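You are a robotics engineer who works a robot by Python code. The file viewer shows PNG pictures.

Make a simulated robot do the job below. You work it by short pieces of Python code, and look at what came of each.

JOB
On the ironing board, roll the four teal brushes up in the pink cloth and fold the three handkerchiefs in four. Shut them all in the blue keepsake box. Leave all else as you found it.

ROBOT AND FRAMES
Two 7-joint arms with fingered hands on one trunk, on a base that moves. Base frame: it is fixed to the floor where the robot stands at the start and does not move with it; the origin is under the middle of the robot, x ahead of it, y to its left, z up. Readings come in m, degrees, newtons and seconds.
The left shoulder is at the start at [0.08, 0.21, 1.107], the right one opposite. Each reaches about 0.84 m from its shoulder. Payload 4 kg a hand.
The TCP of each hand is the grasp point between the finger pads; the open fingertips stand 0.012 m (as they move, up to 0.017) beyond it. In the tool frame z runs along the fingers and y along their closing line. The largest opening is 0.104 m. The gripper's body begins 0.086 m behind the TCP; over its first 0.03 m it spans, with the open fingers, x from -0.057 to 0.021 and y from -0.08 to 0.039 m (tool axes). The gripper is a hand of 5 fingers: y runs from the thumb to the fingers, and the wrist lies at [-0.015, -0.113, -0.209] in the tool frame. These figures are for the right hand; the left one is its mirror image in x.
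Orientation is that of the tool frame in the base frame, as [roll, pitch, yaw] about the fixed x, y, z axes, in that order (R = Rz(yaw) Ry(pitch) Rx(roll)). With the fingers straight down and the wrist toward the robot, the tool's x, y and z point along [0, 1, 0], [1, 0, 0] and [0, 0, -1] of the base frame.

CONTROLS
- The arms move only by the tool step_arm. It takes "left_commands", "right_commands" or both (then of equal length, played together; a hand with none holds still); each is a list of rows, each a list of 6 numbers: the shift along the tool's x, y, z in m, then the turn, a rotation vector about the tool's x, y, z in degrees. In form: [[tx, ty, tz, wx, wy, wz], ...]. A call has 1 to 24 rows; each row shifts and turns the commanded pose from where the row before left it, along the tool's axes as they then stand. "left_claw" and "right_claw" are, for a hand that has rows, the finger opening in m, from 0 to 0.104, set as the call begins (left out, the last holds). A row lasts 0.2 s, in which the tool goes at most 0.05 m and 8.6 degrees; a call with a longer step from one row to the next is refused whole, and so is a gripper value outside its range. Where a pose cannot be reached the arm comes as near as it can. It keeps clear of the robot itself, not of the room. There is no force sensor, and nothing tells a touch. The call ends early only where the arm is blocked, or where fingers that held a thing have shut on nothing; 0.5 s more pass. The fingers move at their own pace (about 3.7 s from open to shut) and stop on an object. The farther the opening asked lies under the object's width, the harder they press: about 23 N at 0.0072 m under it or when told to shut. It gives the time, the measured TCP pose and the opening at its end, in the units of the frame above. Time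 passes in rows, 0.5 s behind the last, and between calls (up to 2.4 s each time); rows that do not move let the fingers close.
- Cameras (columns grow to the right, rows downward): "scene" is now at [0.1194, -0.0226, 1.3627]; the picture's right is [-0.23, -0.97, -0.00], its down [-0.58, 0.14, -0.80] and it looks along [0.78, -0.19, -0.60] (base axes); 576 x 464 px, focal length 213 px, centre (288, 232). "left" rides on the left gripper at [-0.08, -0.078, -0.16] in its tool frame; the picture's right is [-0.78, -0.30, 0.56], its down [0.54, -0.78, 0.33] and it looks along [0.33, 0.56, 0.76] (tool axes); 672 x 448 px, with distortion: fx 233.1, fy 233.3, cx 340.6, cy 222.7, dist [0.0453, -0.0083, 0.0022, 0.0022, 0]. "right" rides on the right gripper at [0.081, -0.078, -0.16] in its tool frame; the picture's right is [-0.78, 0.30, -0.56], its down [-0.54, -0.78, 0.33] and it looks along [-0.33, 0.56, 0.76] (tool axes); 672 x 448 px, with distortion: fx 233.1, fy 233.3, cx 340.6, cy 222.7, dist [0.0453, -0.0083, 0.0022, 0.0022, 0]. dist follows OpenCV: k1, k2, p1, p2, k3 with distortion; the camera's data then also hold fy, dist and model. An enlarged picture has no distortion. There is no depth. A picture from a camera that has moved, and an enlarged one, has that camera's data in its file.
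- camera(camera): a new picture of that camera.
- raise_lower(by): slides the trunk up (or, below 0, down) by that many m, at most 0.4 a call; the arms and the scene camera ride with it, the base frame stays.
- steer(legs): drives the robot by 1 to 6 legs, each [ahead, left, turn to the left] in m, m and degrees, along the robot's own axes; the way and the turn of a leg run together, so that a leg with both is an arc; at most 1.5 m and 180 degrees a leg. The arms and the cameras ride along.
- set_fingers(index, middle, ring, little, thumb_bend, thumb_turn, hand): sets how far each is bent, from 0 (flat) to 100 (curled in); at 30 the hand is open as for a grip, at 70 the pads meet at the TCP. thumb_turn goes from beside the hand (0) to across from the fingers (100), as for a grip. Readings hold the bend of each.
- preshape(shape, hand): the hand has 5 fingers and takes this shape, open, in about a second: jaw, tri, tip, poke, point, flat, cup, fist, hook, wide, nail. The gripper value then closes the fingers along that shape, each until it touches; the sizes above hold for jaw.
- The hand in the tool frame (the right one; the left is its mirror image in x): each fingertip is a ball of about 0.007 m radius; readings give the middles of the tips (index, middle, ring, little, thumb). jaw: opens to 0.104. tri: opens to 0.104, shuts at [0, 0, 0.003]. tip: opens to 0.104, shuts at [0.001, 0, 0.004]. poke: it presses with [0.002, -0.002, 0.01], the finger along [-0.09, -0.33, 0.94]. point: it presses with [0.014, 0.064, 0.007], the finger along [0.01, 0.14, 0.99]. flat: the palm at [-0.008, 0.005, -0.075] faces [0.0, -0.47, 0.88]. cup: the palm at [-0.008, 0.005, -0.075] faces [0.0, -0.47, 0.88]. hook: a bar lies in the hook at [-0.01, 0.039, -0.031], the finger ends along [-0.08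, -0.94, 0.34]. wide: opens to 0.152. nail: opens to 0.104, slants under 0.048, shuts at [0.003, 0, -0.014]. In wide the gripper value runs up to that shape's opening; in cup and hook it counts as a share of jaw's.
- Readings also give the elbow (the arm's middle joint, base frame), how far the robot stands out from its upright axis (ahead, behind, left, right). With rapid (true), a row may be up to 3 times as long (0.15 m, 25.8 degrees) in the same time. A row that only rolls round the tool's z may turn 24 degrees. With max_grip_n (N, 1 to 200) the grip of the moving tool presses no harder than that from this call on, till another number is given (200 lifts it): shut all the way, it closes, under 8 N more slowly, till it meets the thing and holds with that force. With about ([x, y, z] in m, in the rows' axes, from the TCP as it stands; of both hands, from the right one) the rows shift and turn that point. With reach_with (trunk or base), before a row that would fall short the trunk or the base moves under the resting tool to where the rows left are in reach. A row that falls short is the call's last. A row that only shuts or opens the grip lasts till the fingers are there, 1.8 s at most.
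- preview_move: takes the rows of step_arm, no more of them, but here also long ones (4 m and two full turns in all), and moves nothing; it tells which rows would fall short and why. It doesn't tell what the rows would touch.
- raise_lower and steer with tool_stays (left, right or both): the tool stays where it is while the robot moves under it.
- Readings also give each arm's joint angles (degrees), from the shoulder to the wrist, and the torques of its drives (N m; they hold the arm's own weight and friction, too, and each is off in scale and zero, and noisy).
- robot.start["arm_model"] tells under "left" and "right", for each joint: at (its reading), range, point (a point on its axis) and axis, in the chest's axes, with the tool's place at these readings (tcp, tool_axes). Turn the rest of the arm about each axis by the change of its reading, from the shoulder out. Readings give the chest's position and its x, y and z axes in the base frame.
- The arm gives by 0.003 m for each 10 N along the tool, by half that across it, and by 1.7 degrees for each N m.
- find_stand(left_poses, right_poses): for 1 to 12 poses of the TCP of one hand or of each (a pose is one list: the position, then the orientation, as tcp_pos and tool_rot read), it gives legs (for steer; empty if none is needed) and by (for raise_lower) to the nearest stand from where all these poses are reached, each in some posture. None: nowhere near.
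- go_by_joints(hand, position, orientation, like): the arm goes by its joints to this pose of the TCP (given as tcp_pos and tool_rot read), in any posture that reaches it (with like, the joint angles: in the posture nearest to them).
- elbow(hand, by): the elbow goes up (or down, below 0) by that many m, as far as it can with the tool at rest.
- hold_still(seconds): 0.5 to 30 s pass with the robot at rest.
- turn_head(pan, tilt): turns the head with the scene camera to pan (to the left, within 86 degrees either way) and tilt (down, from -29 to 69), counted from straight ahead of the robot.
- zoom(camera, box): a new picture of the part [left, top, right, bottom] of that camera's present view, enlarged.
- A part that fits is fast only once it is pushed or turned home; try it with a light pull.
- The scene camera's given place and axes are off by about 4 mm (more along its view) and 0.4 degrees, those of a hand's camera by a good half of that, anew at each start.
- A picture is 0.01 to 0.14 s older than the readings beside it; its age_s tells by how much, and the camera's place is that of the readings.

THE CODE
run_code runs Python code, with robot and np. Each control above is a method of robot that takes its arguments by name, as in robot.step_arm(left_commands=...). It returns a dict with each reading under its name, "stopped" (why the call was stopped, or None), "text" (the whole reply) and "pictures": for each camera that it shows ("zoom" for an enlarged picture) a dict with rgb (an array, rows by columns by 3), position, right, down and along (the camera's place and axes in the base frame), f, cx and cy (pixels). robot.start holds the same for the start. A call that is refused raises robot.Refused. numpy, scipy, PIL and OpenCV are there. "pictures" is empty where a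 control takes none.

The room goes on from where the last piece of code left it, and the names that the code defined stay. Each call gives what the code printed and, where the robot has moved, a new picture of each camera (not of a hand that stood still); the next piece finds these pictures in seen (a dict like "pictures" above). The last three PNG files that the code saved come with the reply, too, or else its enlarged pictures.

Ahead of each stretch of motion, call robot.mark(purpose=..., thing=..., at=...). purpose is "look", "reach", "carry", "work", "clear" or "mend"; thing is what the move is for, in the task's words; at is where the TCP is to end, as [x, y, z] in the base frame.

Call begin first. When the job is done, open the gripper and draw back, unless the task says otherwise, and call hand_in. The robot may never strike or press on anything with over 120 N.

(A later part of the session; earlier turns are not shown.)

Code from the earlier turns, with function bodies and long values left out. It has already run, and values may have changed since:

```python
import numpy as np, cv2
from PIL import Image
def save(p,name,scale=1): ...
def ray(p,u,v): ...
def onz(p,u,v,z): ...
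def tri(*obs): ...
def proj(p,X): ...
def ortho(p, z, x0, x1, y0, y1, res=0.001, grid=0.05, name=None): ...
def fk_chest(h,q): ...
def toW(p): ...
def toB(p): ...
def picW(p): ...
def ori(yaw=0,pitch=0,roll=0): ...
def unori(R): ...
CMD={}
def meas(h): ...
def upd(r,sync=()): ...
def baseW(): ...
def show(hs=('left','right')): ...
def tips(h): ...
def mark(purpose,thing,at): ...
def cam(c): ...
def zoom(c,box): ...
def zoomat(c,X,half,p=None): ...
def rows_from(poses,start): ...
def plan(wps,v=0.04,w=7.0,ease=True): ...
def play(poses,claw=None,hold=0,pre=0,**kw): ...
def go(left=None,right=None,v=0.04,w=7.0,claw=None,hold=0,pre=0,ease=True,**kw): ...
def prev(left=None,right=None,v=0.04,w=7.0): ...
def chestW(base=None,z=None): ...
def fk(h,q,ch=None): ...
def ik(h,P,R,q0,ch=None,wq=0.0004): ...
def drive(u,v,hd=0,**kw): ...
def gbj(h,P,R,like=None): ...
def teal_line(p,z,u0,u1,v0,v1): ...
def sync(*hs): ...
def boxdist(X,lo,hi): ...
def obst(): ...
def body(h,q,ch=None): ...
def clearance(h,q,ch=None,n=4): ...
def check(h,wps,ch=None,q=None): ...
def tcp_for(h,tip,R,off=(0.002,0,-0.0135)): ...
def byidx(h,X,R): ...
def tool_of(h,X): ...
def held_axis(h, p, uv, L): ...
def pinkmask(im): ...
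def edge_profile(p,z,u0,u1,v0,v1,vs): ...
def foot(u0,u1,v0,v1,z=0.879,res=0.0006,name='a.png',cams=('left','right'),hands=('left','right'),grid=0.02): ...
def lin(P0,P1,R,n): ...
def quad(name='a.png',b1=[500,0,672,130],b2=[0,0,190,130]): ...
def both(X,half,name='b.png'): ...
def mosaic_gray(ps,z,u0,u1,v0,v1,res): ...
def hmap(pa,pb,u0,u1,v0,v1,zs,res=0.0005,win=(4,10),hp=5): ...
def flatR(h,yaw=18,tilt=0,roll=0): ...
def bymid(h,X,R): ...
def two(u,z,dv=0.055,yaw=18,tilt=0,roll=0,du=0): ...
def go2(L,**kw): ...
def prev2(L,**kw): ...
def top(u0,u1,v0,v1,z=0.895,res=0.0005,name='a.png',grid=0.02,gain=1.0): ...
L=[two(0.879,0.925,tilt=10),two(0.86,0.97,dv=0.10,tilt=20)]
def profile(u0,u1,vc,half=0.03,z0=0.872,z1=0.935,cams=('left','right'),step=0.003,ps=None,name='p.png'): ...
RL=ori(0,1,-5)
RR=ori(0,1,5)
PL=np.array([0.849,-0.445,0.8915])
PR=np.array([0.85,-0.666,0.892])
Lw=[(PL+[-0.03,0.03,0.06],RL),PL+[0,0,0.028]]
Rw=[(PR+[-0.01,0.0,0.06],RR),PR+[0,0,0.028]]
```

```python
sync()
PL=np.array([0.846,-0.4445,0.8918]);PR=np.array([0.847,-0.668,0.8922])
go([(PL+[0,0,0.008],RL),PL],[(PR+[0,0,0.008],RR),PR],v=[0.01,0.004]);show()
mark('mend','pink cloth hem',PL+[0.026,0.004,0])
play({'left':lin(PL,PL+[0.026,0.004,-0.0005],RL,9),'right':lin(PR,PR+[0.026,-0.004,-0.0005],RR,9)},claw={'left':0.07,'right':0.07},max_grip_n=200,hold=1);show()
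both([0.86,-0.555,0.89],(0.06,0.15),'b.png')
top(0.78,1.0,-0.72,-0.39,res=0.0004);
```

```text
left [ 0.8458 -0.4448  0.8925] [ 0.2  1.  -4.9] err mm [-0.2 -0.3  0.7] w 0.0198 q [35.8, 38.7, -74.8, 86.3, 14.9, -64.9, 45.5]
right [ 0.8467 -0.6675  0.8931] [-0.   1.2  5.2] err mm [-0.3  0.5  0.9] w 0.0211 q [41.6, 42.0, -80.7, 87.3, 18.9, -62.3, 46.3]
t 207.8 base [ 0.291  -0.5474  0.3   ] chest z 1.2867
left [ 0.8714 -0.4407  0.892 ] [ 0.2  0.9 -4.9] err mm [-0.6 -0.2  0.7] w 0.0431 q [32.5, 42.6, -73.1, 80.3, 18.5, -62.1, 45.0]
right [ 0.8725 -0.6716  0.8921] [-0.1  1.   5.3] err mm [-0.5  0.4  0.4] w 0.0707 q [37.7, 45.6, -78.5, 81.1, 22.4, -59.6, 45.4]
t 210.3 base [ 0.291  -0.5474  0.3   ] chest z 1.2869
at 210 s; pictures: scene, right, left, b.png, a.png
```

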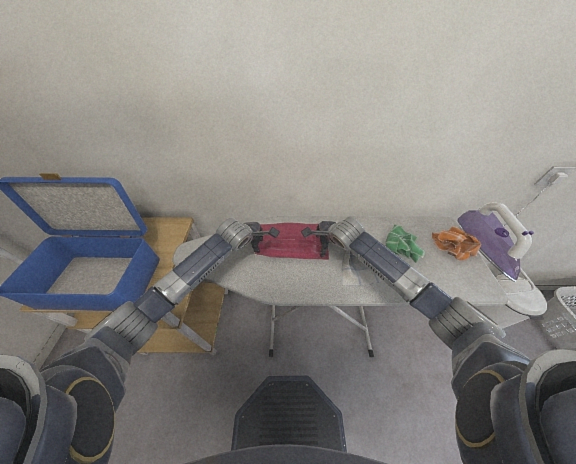

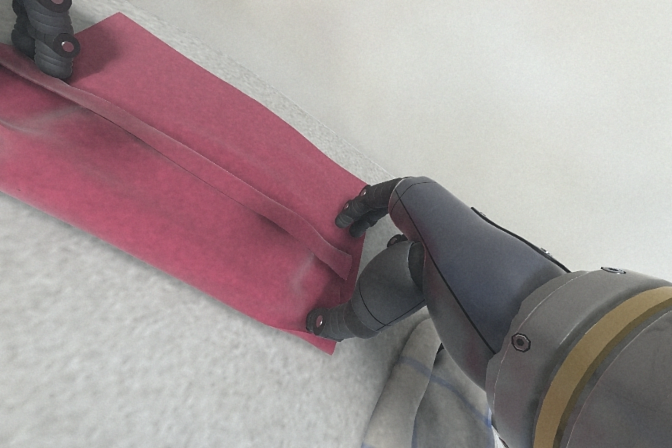

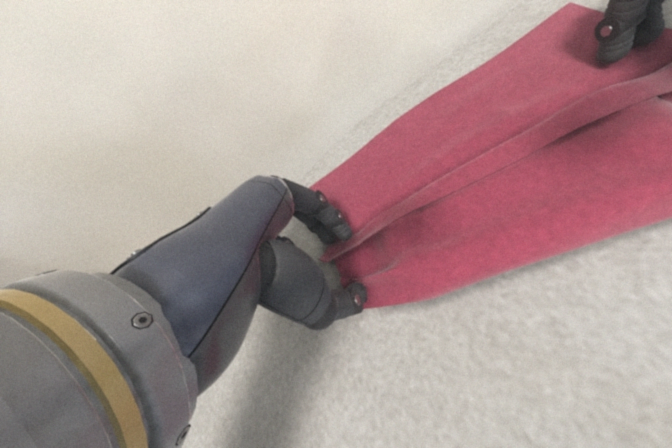

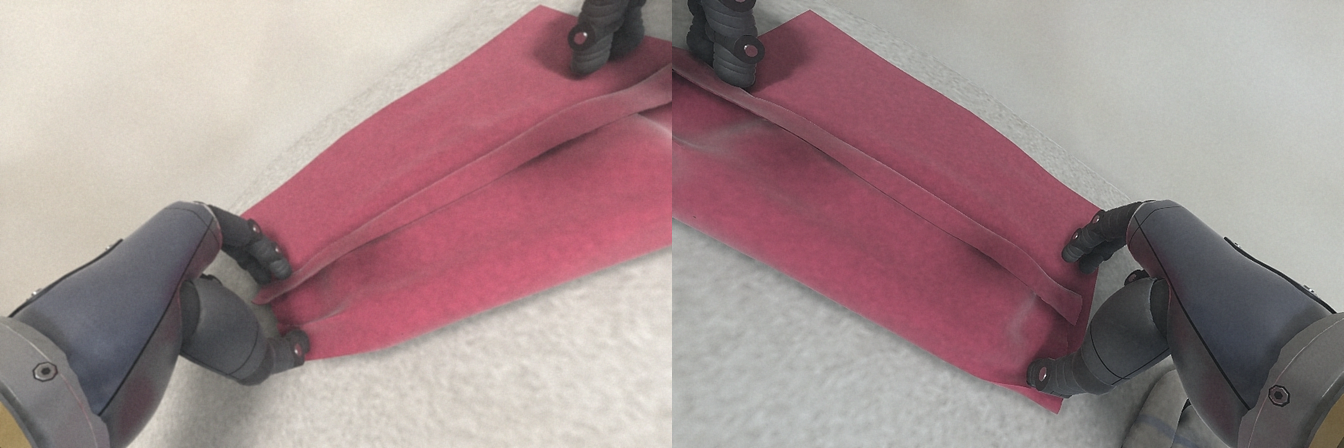

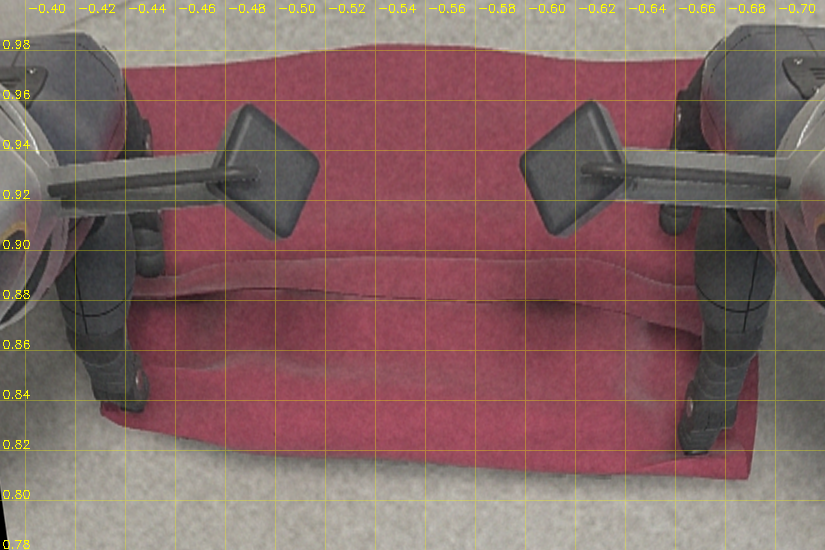

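```python
mark('clear','pink cloth',[0.80,-0.42,0.965])
go([CMD['left'][0]+[0,0.003,0.025],([0.81,-0.42,0.965],ori(-10,0,-4))],[CMD['right'][0]+[0,-0.003,0.025],([0.81,-0.69,0.965],ori(10,0,4))],v=[0.012,0.025],w=6)
upd(robot.preshape(shape='flat',hand='left'));upd(robot.preshape(shape='flat',hand='right'));show()
profile(0.80,0.93,-0.555,z1=0.915)
top(0.78,1.0,-0.72,-0.39,res=0.0004)
both([0.86,-0.555,0.89],(0.06,0.15),'b.png')
```

```text
left [ 0.8102 -0.4198  0.9646] [-9.7  0.2 -4.2] err mm [ 0.2  0.2 -0.4] w 0.0961 q [46.1, 44.1, -75.7, 100.9, 28.9, -73.7, 32.7]
right [ 0.8098 -0.69    0.9649] [10.2  0.2  4.3] err mm [-0.2  0.  -0.1] w 0.0961 q [51.3, 49.0, -81.1, 101.3, 33.8, -70.2, 33.7]
t 214.0 base [ 0.291  -0.5474  0.3   ] chest z 1.2866
0.930:0.884(0.6) 0.927:0.886(0.4) 0.924:0.886(0.4) 0.921:0.890(0.3) 0.918:0.872(0.6) 0.915:0.886(0.6) 0.912:0.879(0.6) 0.909:0.884(0.7) 0.906:0.887(0.7) 0.903:0.891(0.7) 0.900:0.895(0.7) 0.897:0.899(0.8) 0.894:0.903(0.8) 0.891:0.907(0.8) 0.888:0.911(0.8) 0.885:0.900(0.8) 0.882:0.900(0.8) 0.879:0.903(0.9) 0.876:0.907(1.0) 0.873:0.910(0.9) 0.870:0.912(0.9) 0.867:0.915(0.8) 0.864:0.900(0.8) 0.861:0.900(0.7) 0.858:0.900(0.7) 0.855:0.900(0.7) 0.852:0.900(0.7) 0.849:0.900(0.6) 0.846:0.901(0.7) 0.843:0.901(0.6) 0.840:0.902(0.7) 0.837:0.902(0.7) 0.834:0.902(0.6) 0.831:0.902(0.7) 0.828:0.873(0.9) 0.825:0.880(0.9) 0.822:0.884(0.9) 0.819:0.894(0.9) 0.816:0.884(1.0) 0.813:0.884(1.0) 0.810:0.884(0.9) 0.807:0.884(0.9) 0.804:0.884(0.9) 0.801:0.884(0.9)
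at 214 s; pictures: scene, right, left, p.png, a.png, b.png
```

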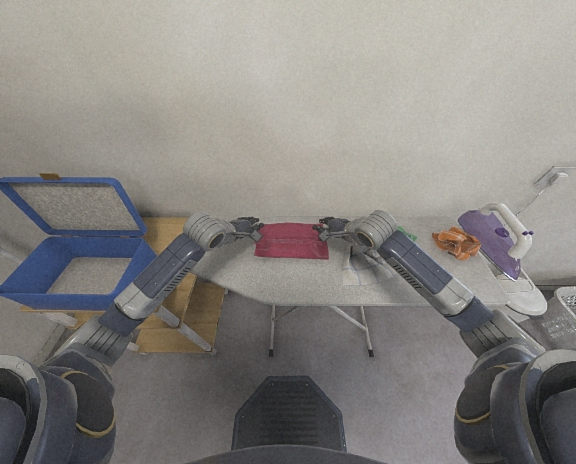

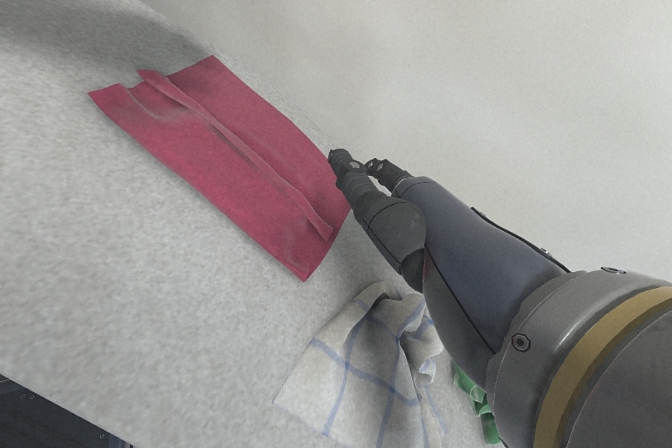

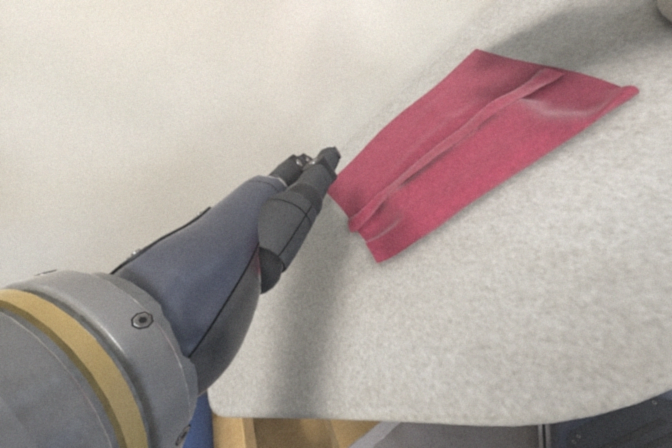

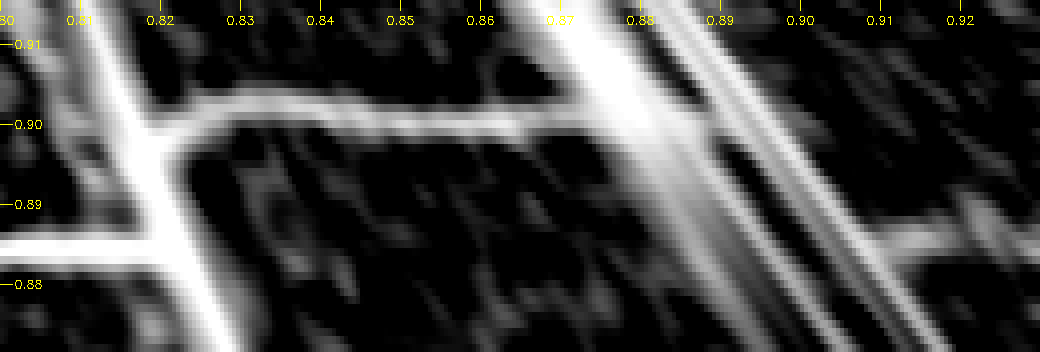

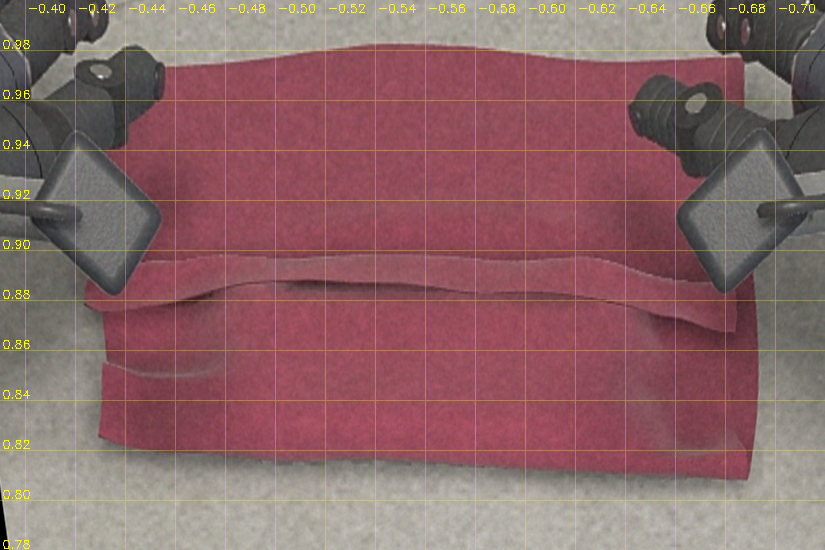

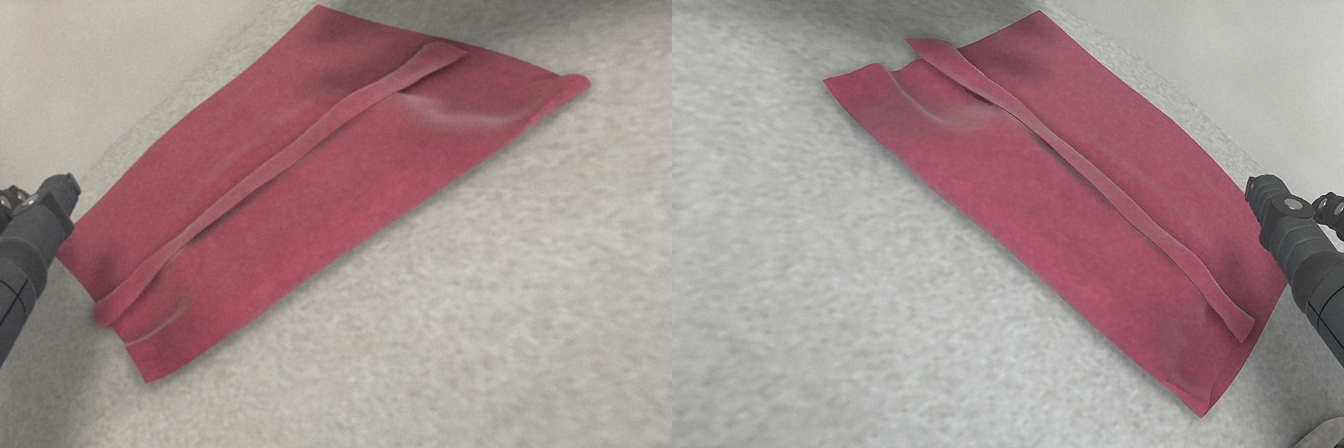

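```python
sync()
mark('work','pink cloth',two(0.915,0.90)[1][0])
L=[two(0.852,0.945,dv=0.075,tilt=18),two(0.853,0.913,dv=0.06,tilt=10),two(0.862,0.9058,dv=0.06,tilt=8),two(0.895,0.9055,dv=0.06,tilt=8),two(0.916,0.902,dv=0.06,tilt=8)]
go2(L,v=[0.03,0.015,0.007,0.007,0.007],w=7);show()
top(0.78,1.0,-0.72,-0.39,res=0.0004);
```

```text
left [ 0.8237 -0.4774  0.848 ] [-17.5  20.2  -2.5] err mm [-0.6  0.8  0.1] w 0.0961 q [58.4, 20.0, -91.4, 86.6, 0.3, -31.0, 26.2]
right [ 0.8246 -0.6317  0.8482] [16.9 20.3  2.5] err mm [0.3 0.  0.3] w 0.0 q [62.1, 25.3, -97.7, 87.2, 0.3, -29.9, 32.6]
t 218.1 base [ 0.291  -0.5474  0.3   ] chest z 1.2873
at 218 s; pictures: scene, right, left, a.png
```

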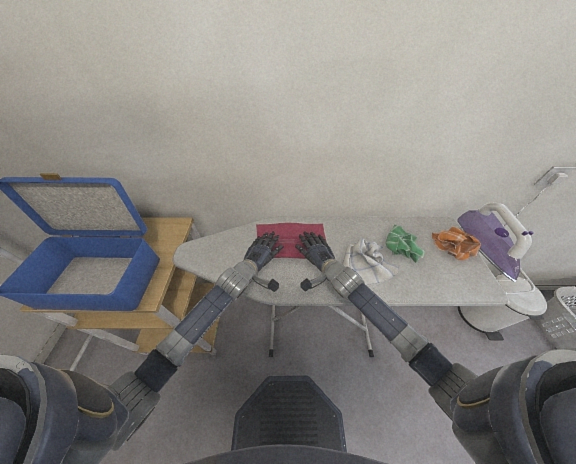

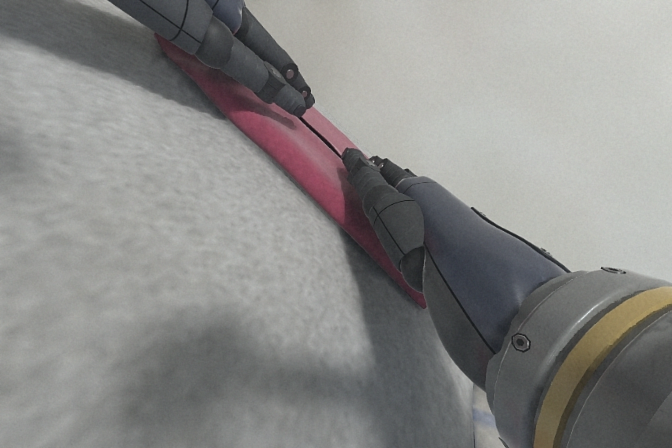

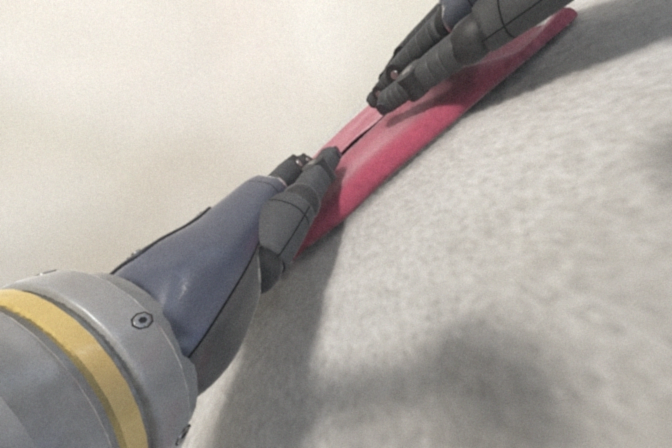

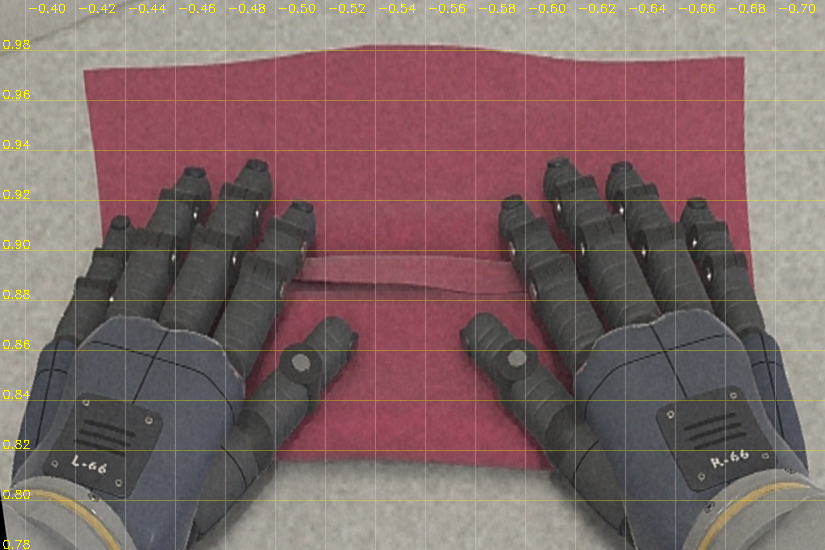

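```python
def column(p,v,u0,u1,z,res=0.0002):
    return ortho(p,z,u0,u1,v-0.015,v+0.015,res=res,grid=0)
_,zs_=top(0.78,1.0,-0.62,-0.49,res=0.0004)
zr_=zoomat('right',[0.87,-0.555,0.895],(0.07,0.05));zl_=zoomat('left',[0.87,-0.555,0.895],(0.07,0.05))
ims=[ortho(x,0.895,0.79,1.0,-0.59,-0.52,res=0.00025,grid=0.01) for x in(zs_,zl_,zr_)]
Image.fromarray(np.hstack(ims)).save('a.png');print(zs_['position'],zl_['position'],zr_['position'])
save(zr_,'b.png')
```

```text
[ 0.4084 -0.5491  1.5232] [ 0.6783 -0.5087  0.9738] [ 0.6791 -0.599   0.9737]
at 218 s; pictures: a.png, b.png
```

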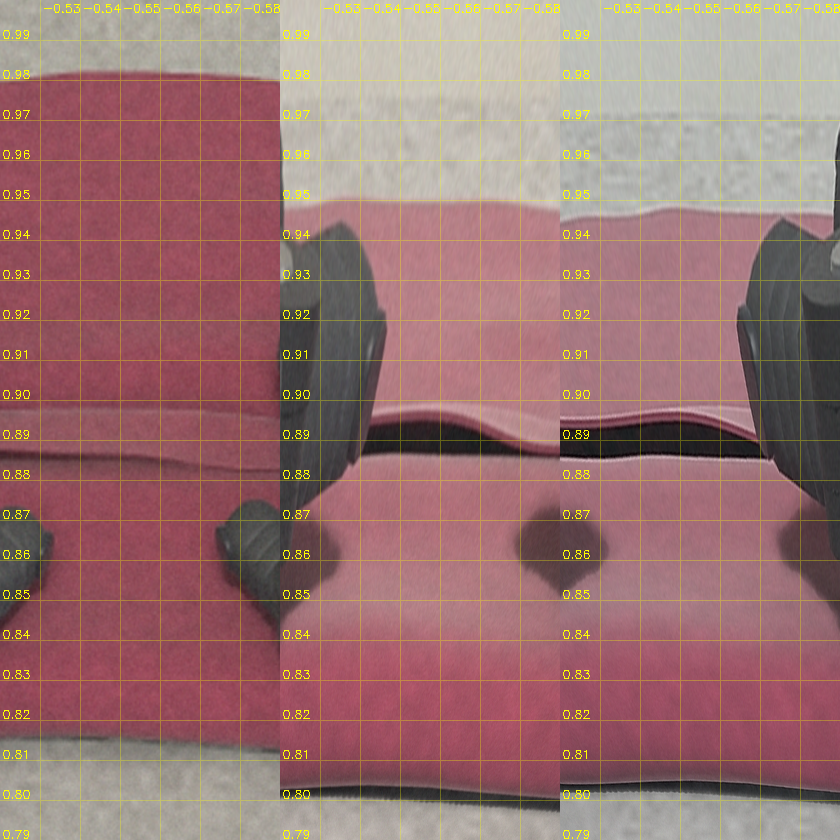

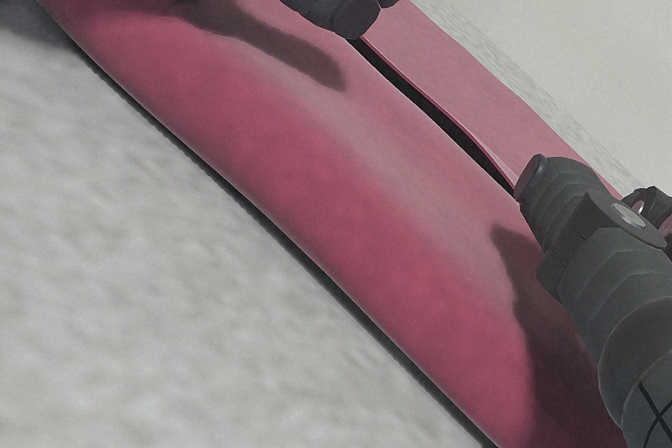

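```python
mark('reach','pink cloth with the brushes',[0.858,-0.553,0.893])
L=[two(0.912,0.93,dv=0.065,tilt=10)]
go([L[0][0],([0.80,-0.42,0.925],ori(-14,8,-6)),([0.76,-0.36,0.95],ori(-12,5,-8))],[L[0][1],([0.84,-0.61,0.93],ori(8,8,0)),([0.857,-0.556,0.945],ori(0,0,0))],v=[0.015,0.025,0.025],w=7)
upd(robot.preshape(shape='jaw',hand='right'));sync()
go(right=[([0.859,-0.553,0.912],ori(0,1,0))],v=0.01,claw={'right':0.098},max_grip_n=200);show();print(tips('right'))
both([0.86,-0.555,0.89],(0.07,0.15),'b.png')
```

```text
left [ 0.7594 -0.359   0.9504] [-12.2   4.8  -7.8] err mm [ 0.  -0.1  0. ] w 0.0961 q [77.5, 38.1, -91.2, 111.0, 35.9, -63.3, 17.1]
right [ 0.8594 -0.5526  0.9119] [0.2 0.8 0.3] err mm [ 0.4  0.4 -0.1] w 0.0964 q [11.4, 46.2, -67.4, 76.5, 11.4, -73.3, 56.1]
t 223.0 base [ 0.291  -0.5474  0.3   ] chest z 1.2865
[[ 0.9155 -0.5462  0.9094]
 [ 0.9159 -0.5628  0.9079]
 [ 0.9162 -0.5809  0.9123]
 [ 0.9145 -0.5954  0.9302]
 [ 0.8022 -0.5532  0.9093]]
at 223 s; pictures: scene, right, left, b.png
```

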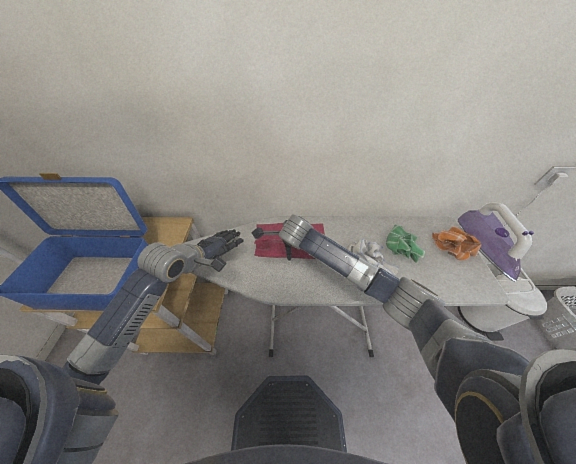

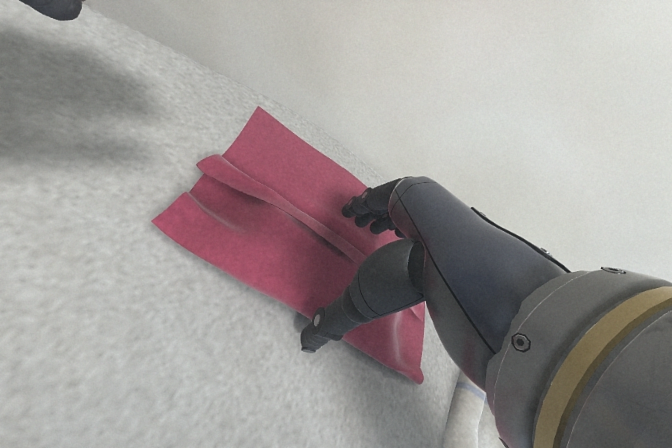

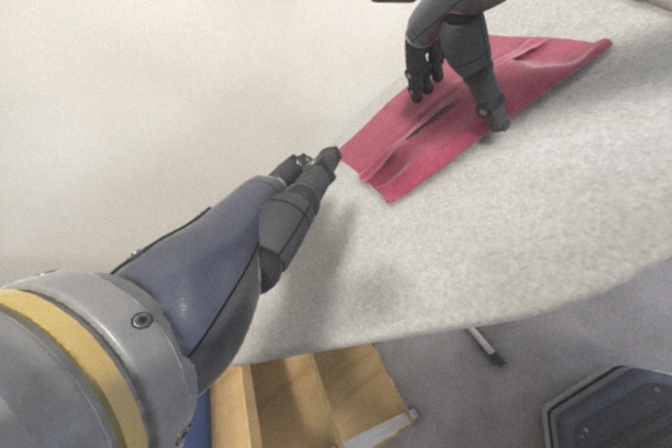

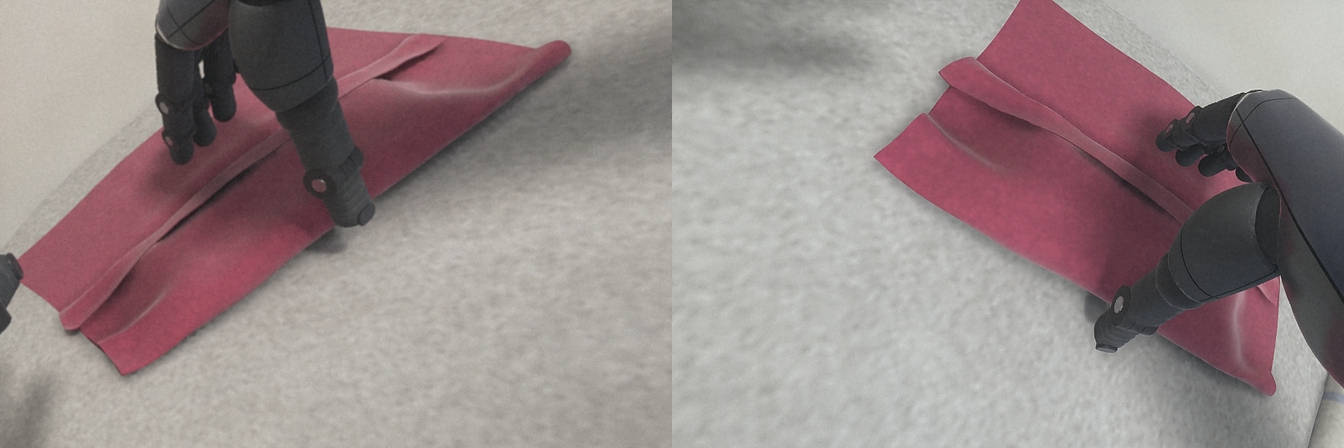

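```python
RR=ori(0,1,0);P0=np.array([0.859,-0.553,0.8933])
go(right=[P0],v=0.007)
mark('work','pink cloth round the brushes',[0.834,-0.553,0.893])
play({'right':lin(P0,P0+[-0.025,0,0],RR,10)},claw={'right':0.038},max_grip_n=10,hold=2);show(['right']);print(tips('right'))
both([0.85,-0.555,0.89],(0.07,0.15),'b.png')
top(0.78,1.0,-0.72,-0.39,res=0.0004);
```

```text
right [ 0.8348 -0.5527  0.8936] [0.2 0.9 0.2] err mm [0.8 0.3 0.3] w 0.0214 q [13.4, 41.4, -69.4, 80.0, 7.1, -73.5, 57.5]
t 227.2 base [ 0.291  -0.5474  0.3   ] chest z 1.2866
[[ 0.8501 -0.5467  0.8888]
 [ 0.8477 -0.5631  0.8902]
 [ 0.8439 -0.5808  0.8927]
 [ 0.846  -0.5955  0.9057]
 [ 0.8056 -0.5512  0.8896]]
at 228 s; pictures: scene, right, b.png, a.png
```

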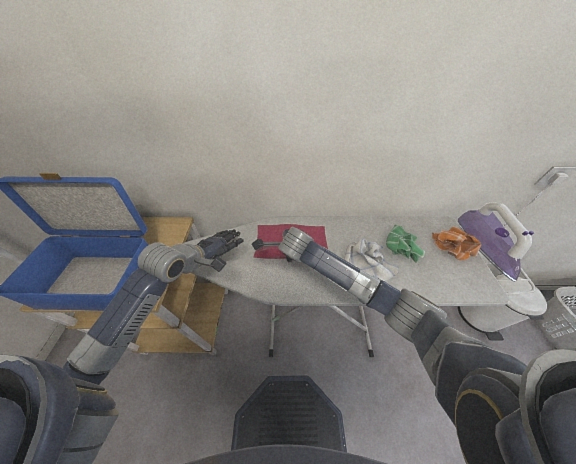

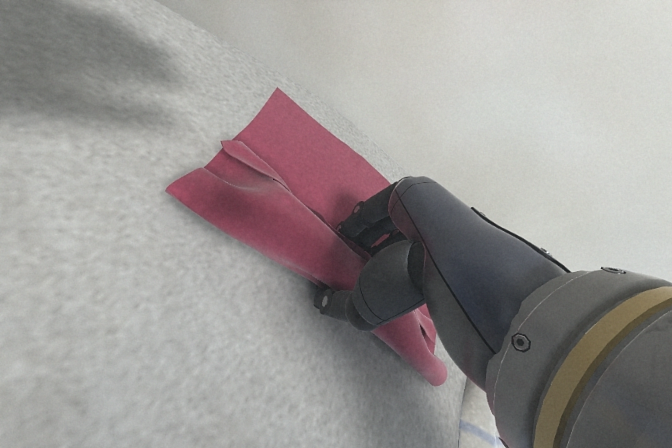

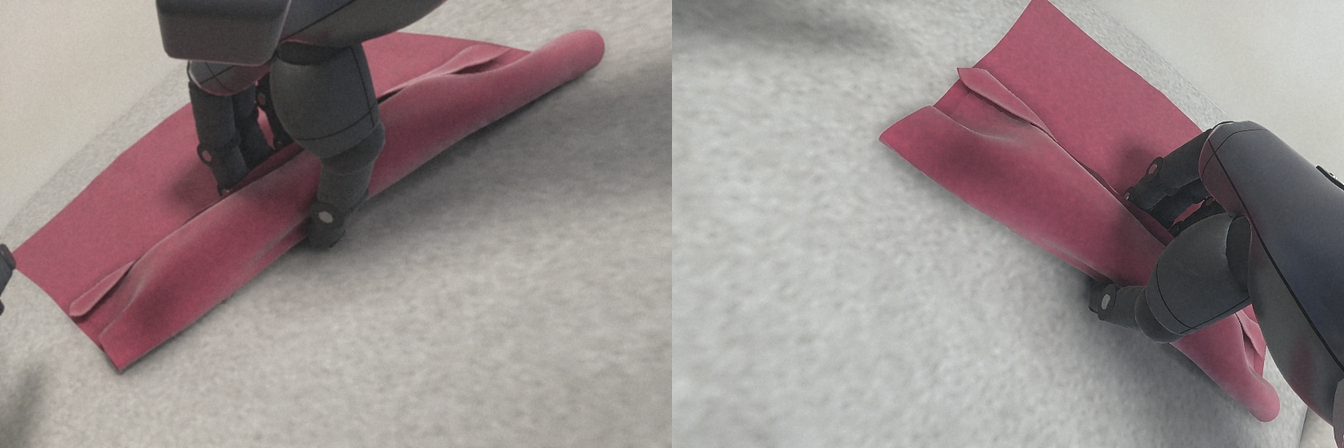

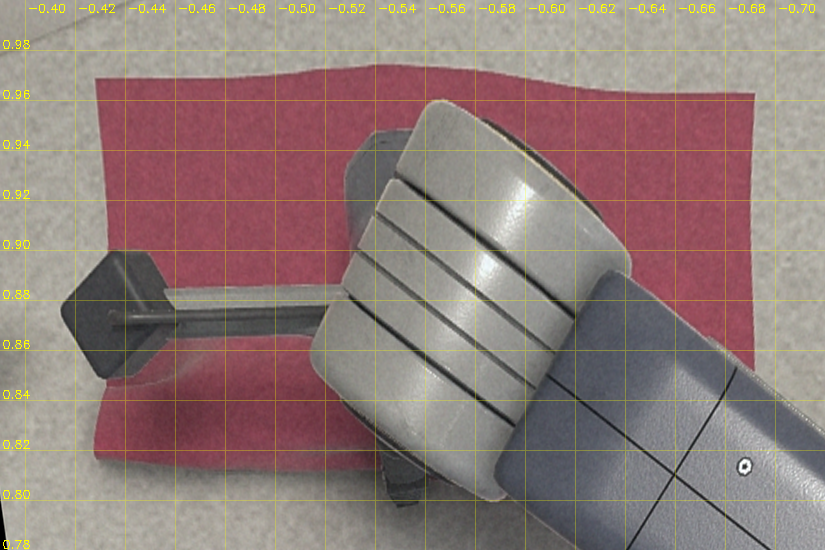

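```python
P1=CMD['right'][0].copy()
mark('clear','pink cloth',[0.83,-0.64,0.96])
go(right=[P1+[-0.002,0,0.001]],claw={'right':0.05},max_grip_n=200,hold=4);show(['right']);print(tips('right'))
both([0.85,-0.555,0.89],(0.07,0.15),'b.png')
```

```text
right [ 0.8325 -0.553   0.8937] [0.2 0.9 0.2] err mm [ 0.5  0.  -0.6] w 0.048 q [13.7, 41.1, -69.5, 80.5, 7.0, -73.8, 57.5]
t 229.2 base [ 0.291  -0.5474  0.3   ] chest z 1.2865
[[ 0.8643 -0.5468  0.8896]
 [ 0.8649 -0.5631  0.8893]
 [ 0.8646 -0.5812  0.894 ]
 [ 0.8662 -0.5948  0.906 ]
 [ 0.8    -0.553   0.8902]]
at 229 s; pictures: scene, right, b.png
```

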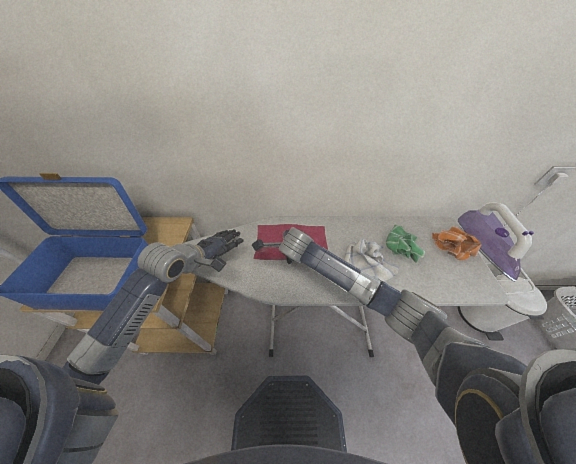

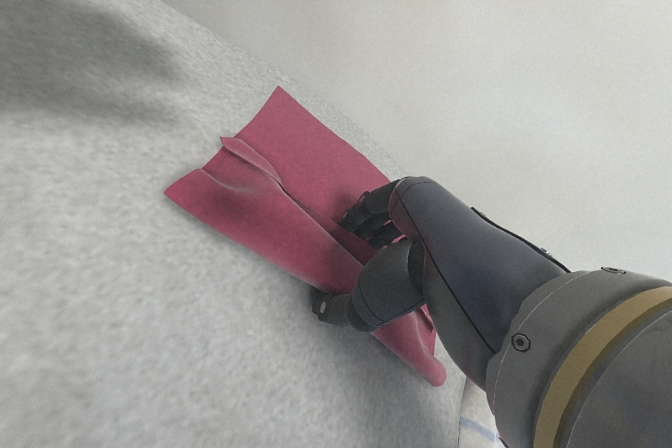

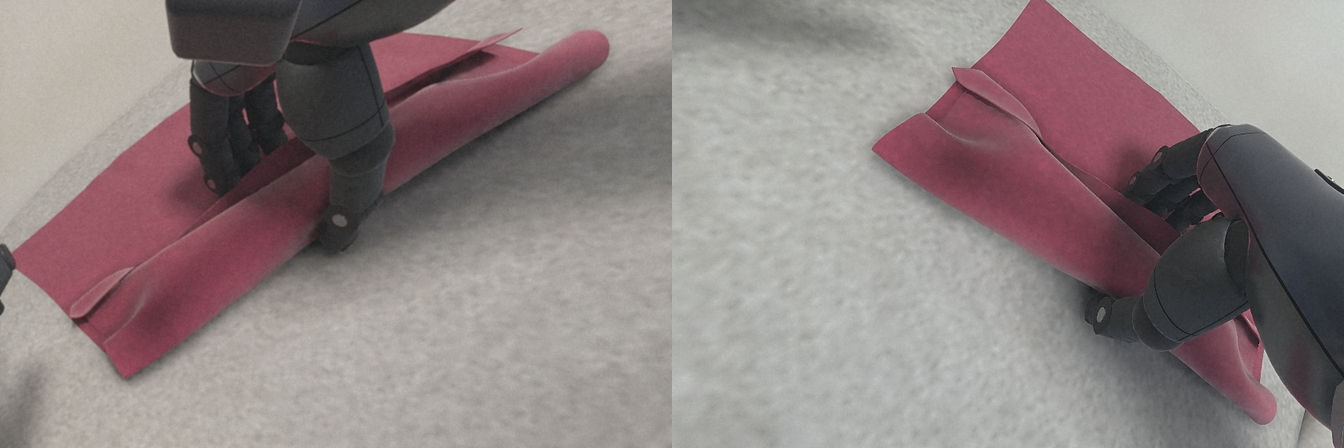

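```python
go([CMD['left'][0]+[0.01,-0.01,0],([0.79,-0.40,0.965],ori(-10,0,-4)),([0.81,-0.42,0.965],ori(-10,0,-4))],[[0.836,-0.553,0.93],([0.825,-0.62,0.96],ori(5,0,2)),([0.81,-0.69,0.965],ori(10,0,4))],v=[0.012,0.025,0.025],claw={'right':0.06})
upd(robot.preshape(shape='flat',hand='right'));show()
profile(0.79,0.91,-0.555,z1=0.925)
top(0.78,1.0,-0.72,-0.39,res=0.0004,z=0.90)
both([0.85,-0.555,0.89],(0.06,0.15),'b.png')
```

```text
left [ 0.8102 -0.4209  0.9653] [-10.    0.3  -3.9] err mm [ 0.2 -0.9  0.3] w 0.0961 q [46.3, 45.4, -77.1, 101.0, 29.4, -73.2, 33.8]
right [ 0.8106 -0.6909  0.9644] [ 9.9 -0.1  4. ] err mm [ 0.6 -0.9 -0.6] w 0.0961 q [47.4, 39.8, -70.5, 101.0, 28.1, -75.6, 25.3]
t 232.8 base [ 0.291  -0.5474  0.3   ] chest z 1.287
0.910:0.884(0.6) 0.907:0.885(0.6) 0.904:0.885(0.6) 0.901:0.884(0.5) 0.898:0.884(0.6) 0.895:0.883(0.6) 0.892:0.884(0.6) 0.889:0.884(0.7) 0.886:0.884(0.6) 0.883:0.884(0.7) 0.880:0.884(0.7) 0.877:0.884(0.6) 0.874:0.884(0.6) 0.871:0.884(0.7) 0.868:0.885(0.7) 0.865:0.886(0.6) 0.862:0.886(0.6) 0.859:0.887(0.6) 0.856:0.887(0.5) 0.853:0.891(0.4) 0.850:0.896(0.5) 0.847:0.900(0.7) 0.844:0.903(0.8) 0.841:0.906(0.9) 0.838:0.910(0.8) 0.835:0.911(0.7) 0.832:0.913(0.7) 0.829:0.913(0.7) 0.826:0.912(0.7) 0.823:0.912(0.7) 0.820:0.911(0.8) 0.817:0.910(0.6) 0.814:0.909(0.6) 0.811:0.908(0.7) 0.808:0.907(0.7) 0.805:0.903(0.6) 0.802:0.902(0.7) 0.799:0.882(0.9) 0.796:0.884(1.0) 0.793:0.884(1.0)
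at 233 s; pictures: scene, right, left, p.png, a.png, b.png
```

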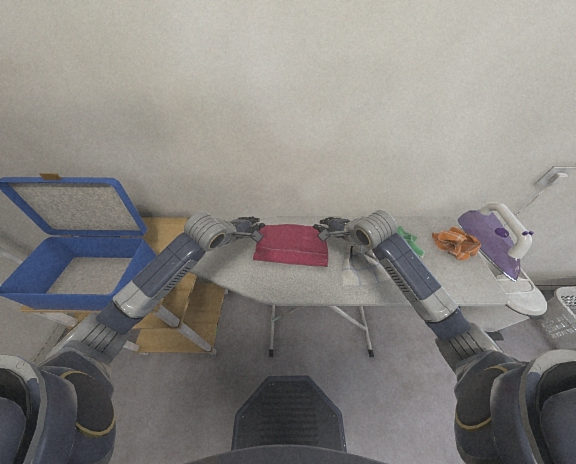

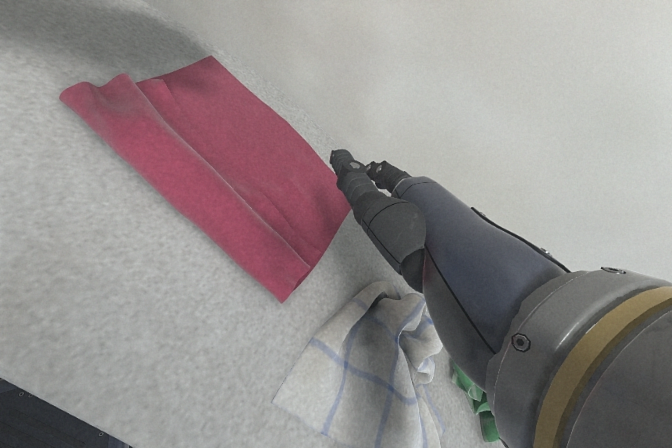

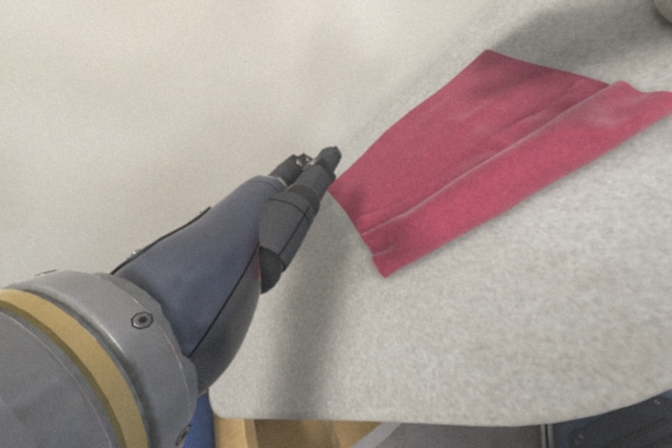

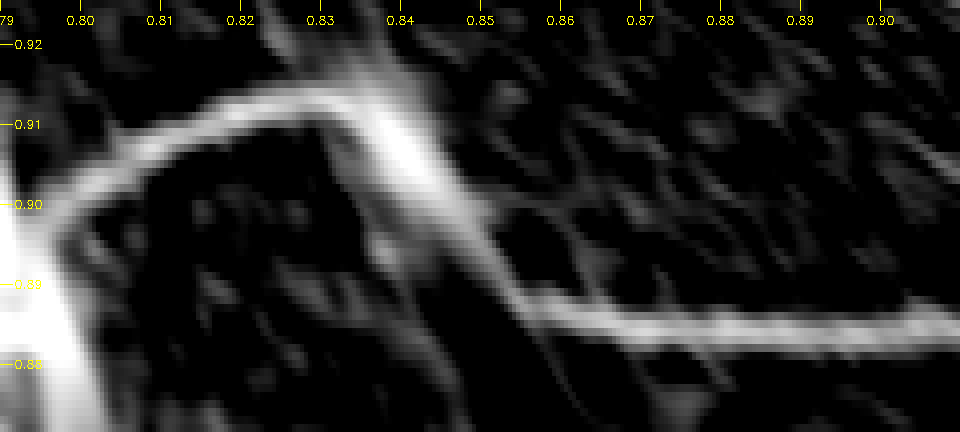

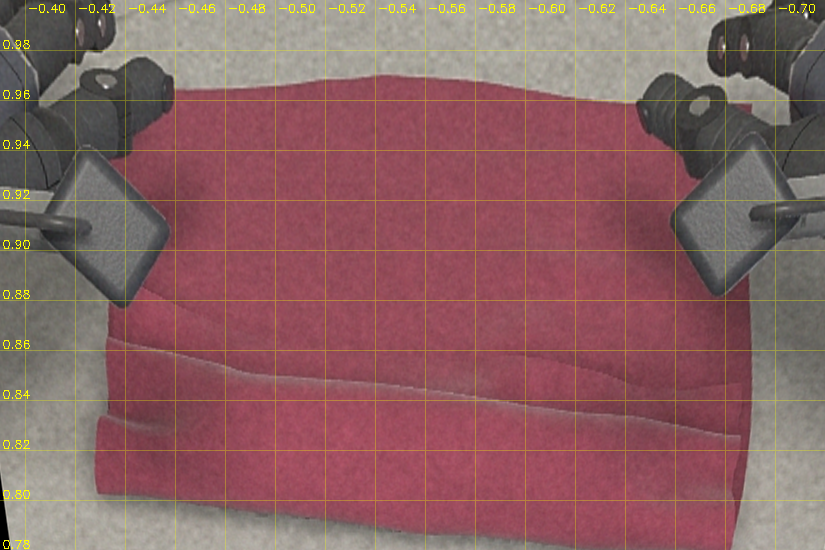

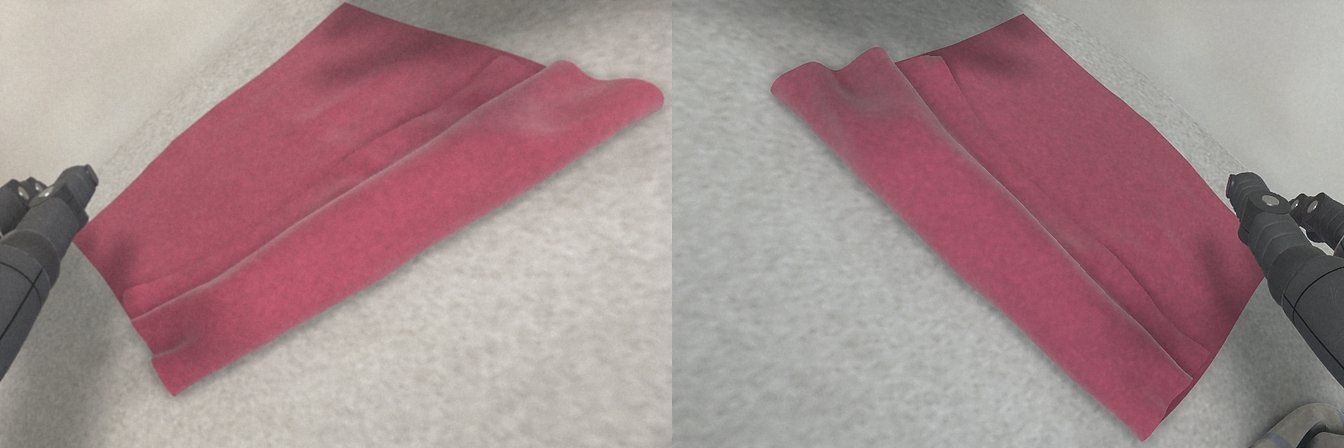

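```python
sync();VC=-0.557
mark('work','roll the brushes up in the pink cloth',two(0.93,0.907)[1][0])
L=[two(0.84,0.95,dv=0.07,tilt=14,du=0.007),two(0.845,0.922,dv=0.055,tilt=4,du=0.007),two(0.852,0.9115,dv=0.055,tilt=3,du=0.007),two(0.885,0.909,dv=0.055,tilt=3,du=0.004)]
prev2(L)
go2(L,v=[0.025,0.012,0.005,0.006],w=6);show()
top(0.78,1.02,-0.72,-0.39,res=0.0004,z=0.90)
both([0.85,-0.555,0.89],(0.06,0.12),'b.png')
```

```text
7 rows; every row is in reach
left fingertips at the last pose, as now bent (base frame): [[0.817, -0.602, 0.911], [0.836, -0.585, 0.91], [0.837, -0.562, 0.91], [0.821, -0.532, 0.907], [0.764, -0.611, 0.915]]
right fingertips at the last pose, as now bent (base frame): [[0.8, -0.676, 0.904], [0.814, -0.696, 0.903], [0.81, -0.718, 0.902], [0.792, -0.745, 0.907], [0.747, -0.653, 0.912]]
left [ 0.8021 -0.485   0.8471] [-17.3  25.1  -1.1] err mm [-0.3  0.2  0. ] w 0.0961 q [75.8, 16.3, -109.4, 89.3, -14.9, -25.7, 35.8]
right [ 0.7938 -0.6284  0.8475] [17.8 25.3  1.4] err mm [-0.5  0.3  0.4] w 0.0 q [78.0, 24.9, -116.3, 91.5, -17.7, -24.7, 47.3]
t 237.0 base [ 0.291  -0.5474  0.3   ] chest z 1.2872
at 237 s; pictures: scene, right, left, a.png, b.png
```

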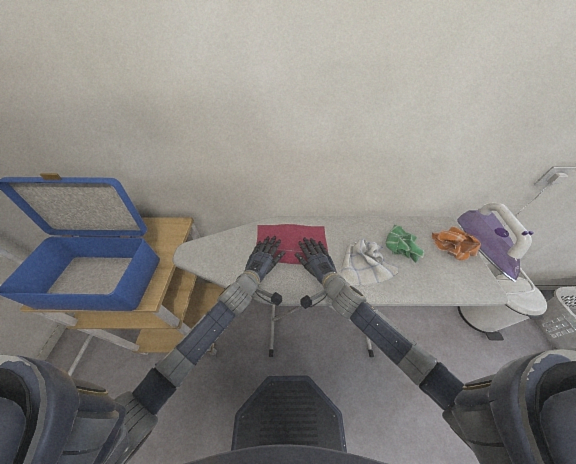

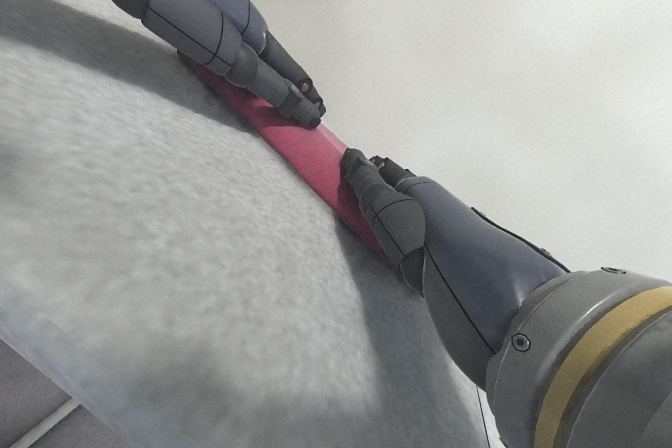

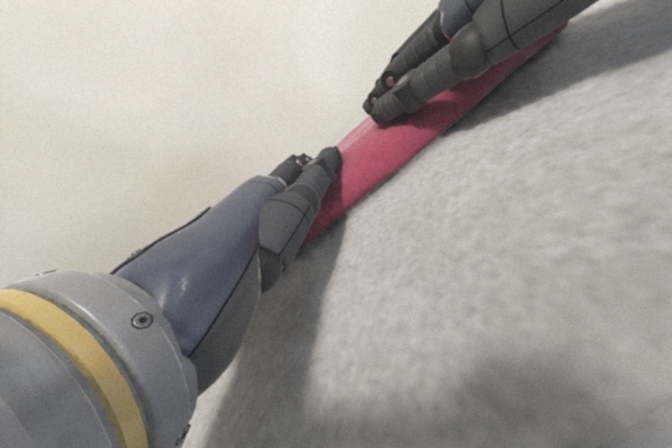

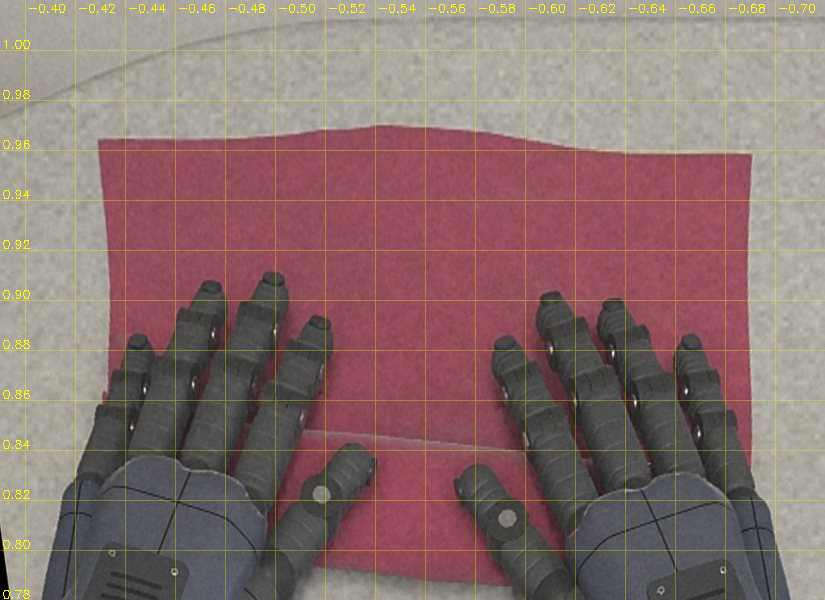

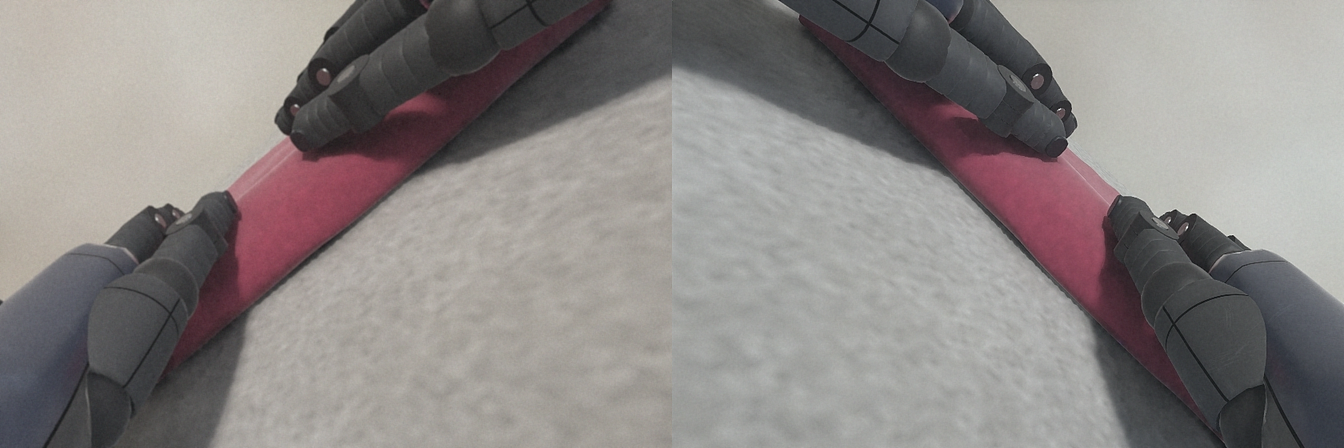

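```python
L=[two(0.878,0.918,dv=0.055,tilt=3,du=0.005),two(0.856,0.917,dv=0.055,tilt=2,du=0.007),two(0.852,0.906,dv=0.055,tilt=2,du=0.007),two(0.853,0.9028,dv=0.055,tilt=2,du=0.007)]
go2(L,v=[0.008,0.015,0.006,0.003],w=6);show();print(tips('left')[:,2],tips('right')[:,2])
go2([two(0.885,0.9028,dv=0.055,tilt=2,du=0.004)],v=0.006);show();print(tips('left')[:,2],tips('right')[:,2])
top(0.78,1.02,-0.72,-0.39,res=0.0004,z=0.90);
```

```text
left [ 0.7745 -0.485   0.8393] [-17.4  25.8  -0.9] err mm [ 0.1  0.2 -0.1] w 0.0 q [88.1, 18.9, -125.6, 92.0, -25.8, -25.0, 47.9]
right [ 0.7606 -0.6285  0.8396] [17.9 26.4  1.1] err mm [0.1 0.3 0.2] w 0.0961 q [88.1, 27.3, -130.3, 94.7, -32.2, -24.7, 61.8]
t 239.1 base [ 0.291  -0.5474  0.3   ] chest z 1.2861
[0.9027 0.9036 0.903  0.8998 0.9072] [0.9034 0.9045 0.9036 0.9066 0.9079]
left [ 0.803  -0.4851  0.8393] [-17.4  25.8  -0.9] err mm [-0.5  0.2 -0.1] w 0.0 q [75.5, 16.8, -110.2, 87.7, -18.9, -23.8, 40.3]
right [ 0.7953 -0.6292  0.8401] [17.9 26.3  1. ] err mm [-0.2 -0.4  0.7] w 0.0961 q [75.8, 26.8, -117.2, 89.8, -25.2, -23.7, 57.1]
t 241.1 base [ 0.291  -0.5474  0.3   ] chest z 1.2862
[0.9027 0.9036 0.903  0.8998 0.9072] [0.9038 0.9049 0.904  0.9071 0.9083]
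at 241 s; pictures: scene, right, left, a.png
```

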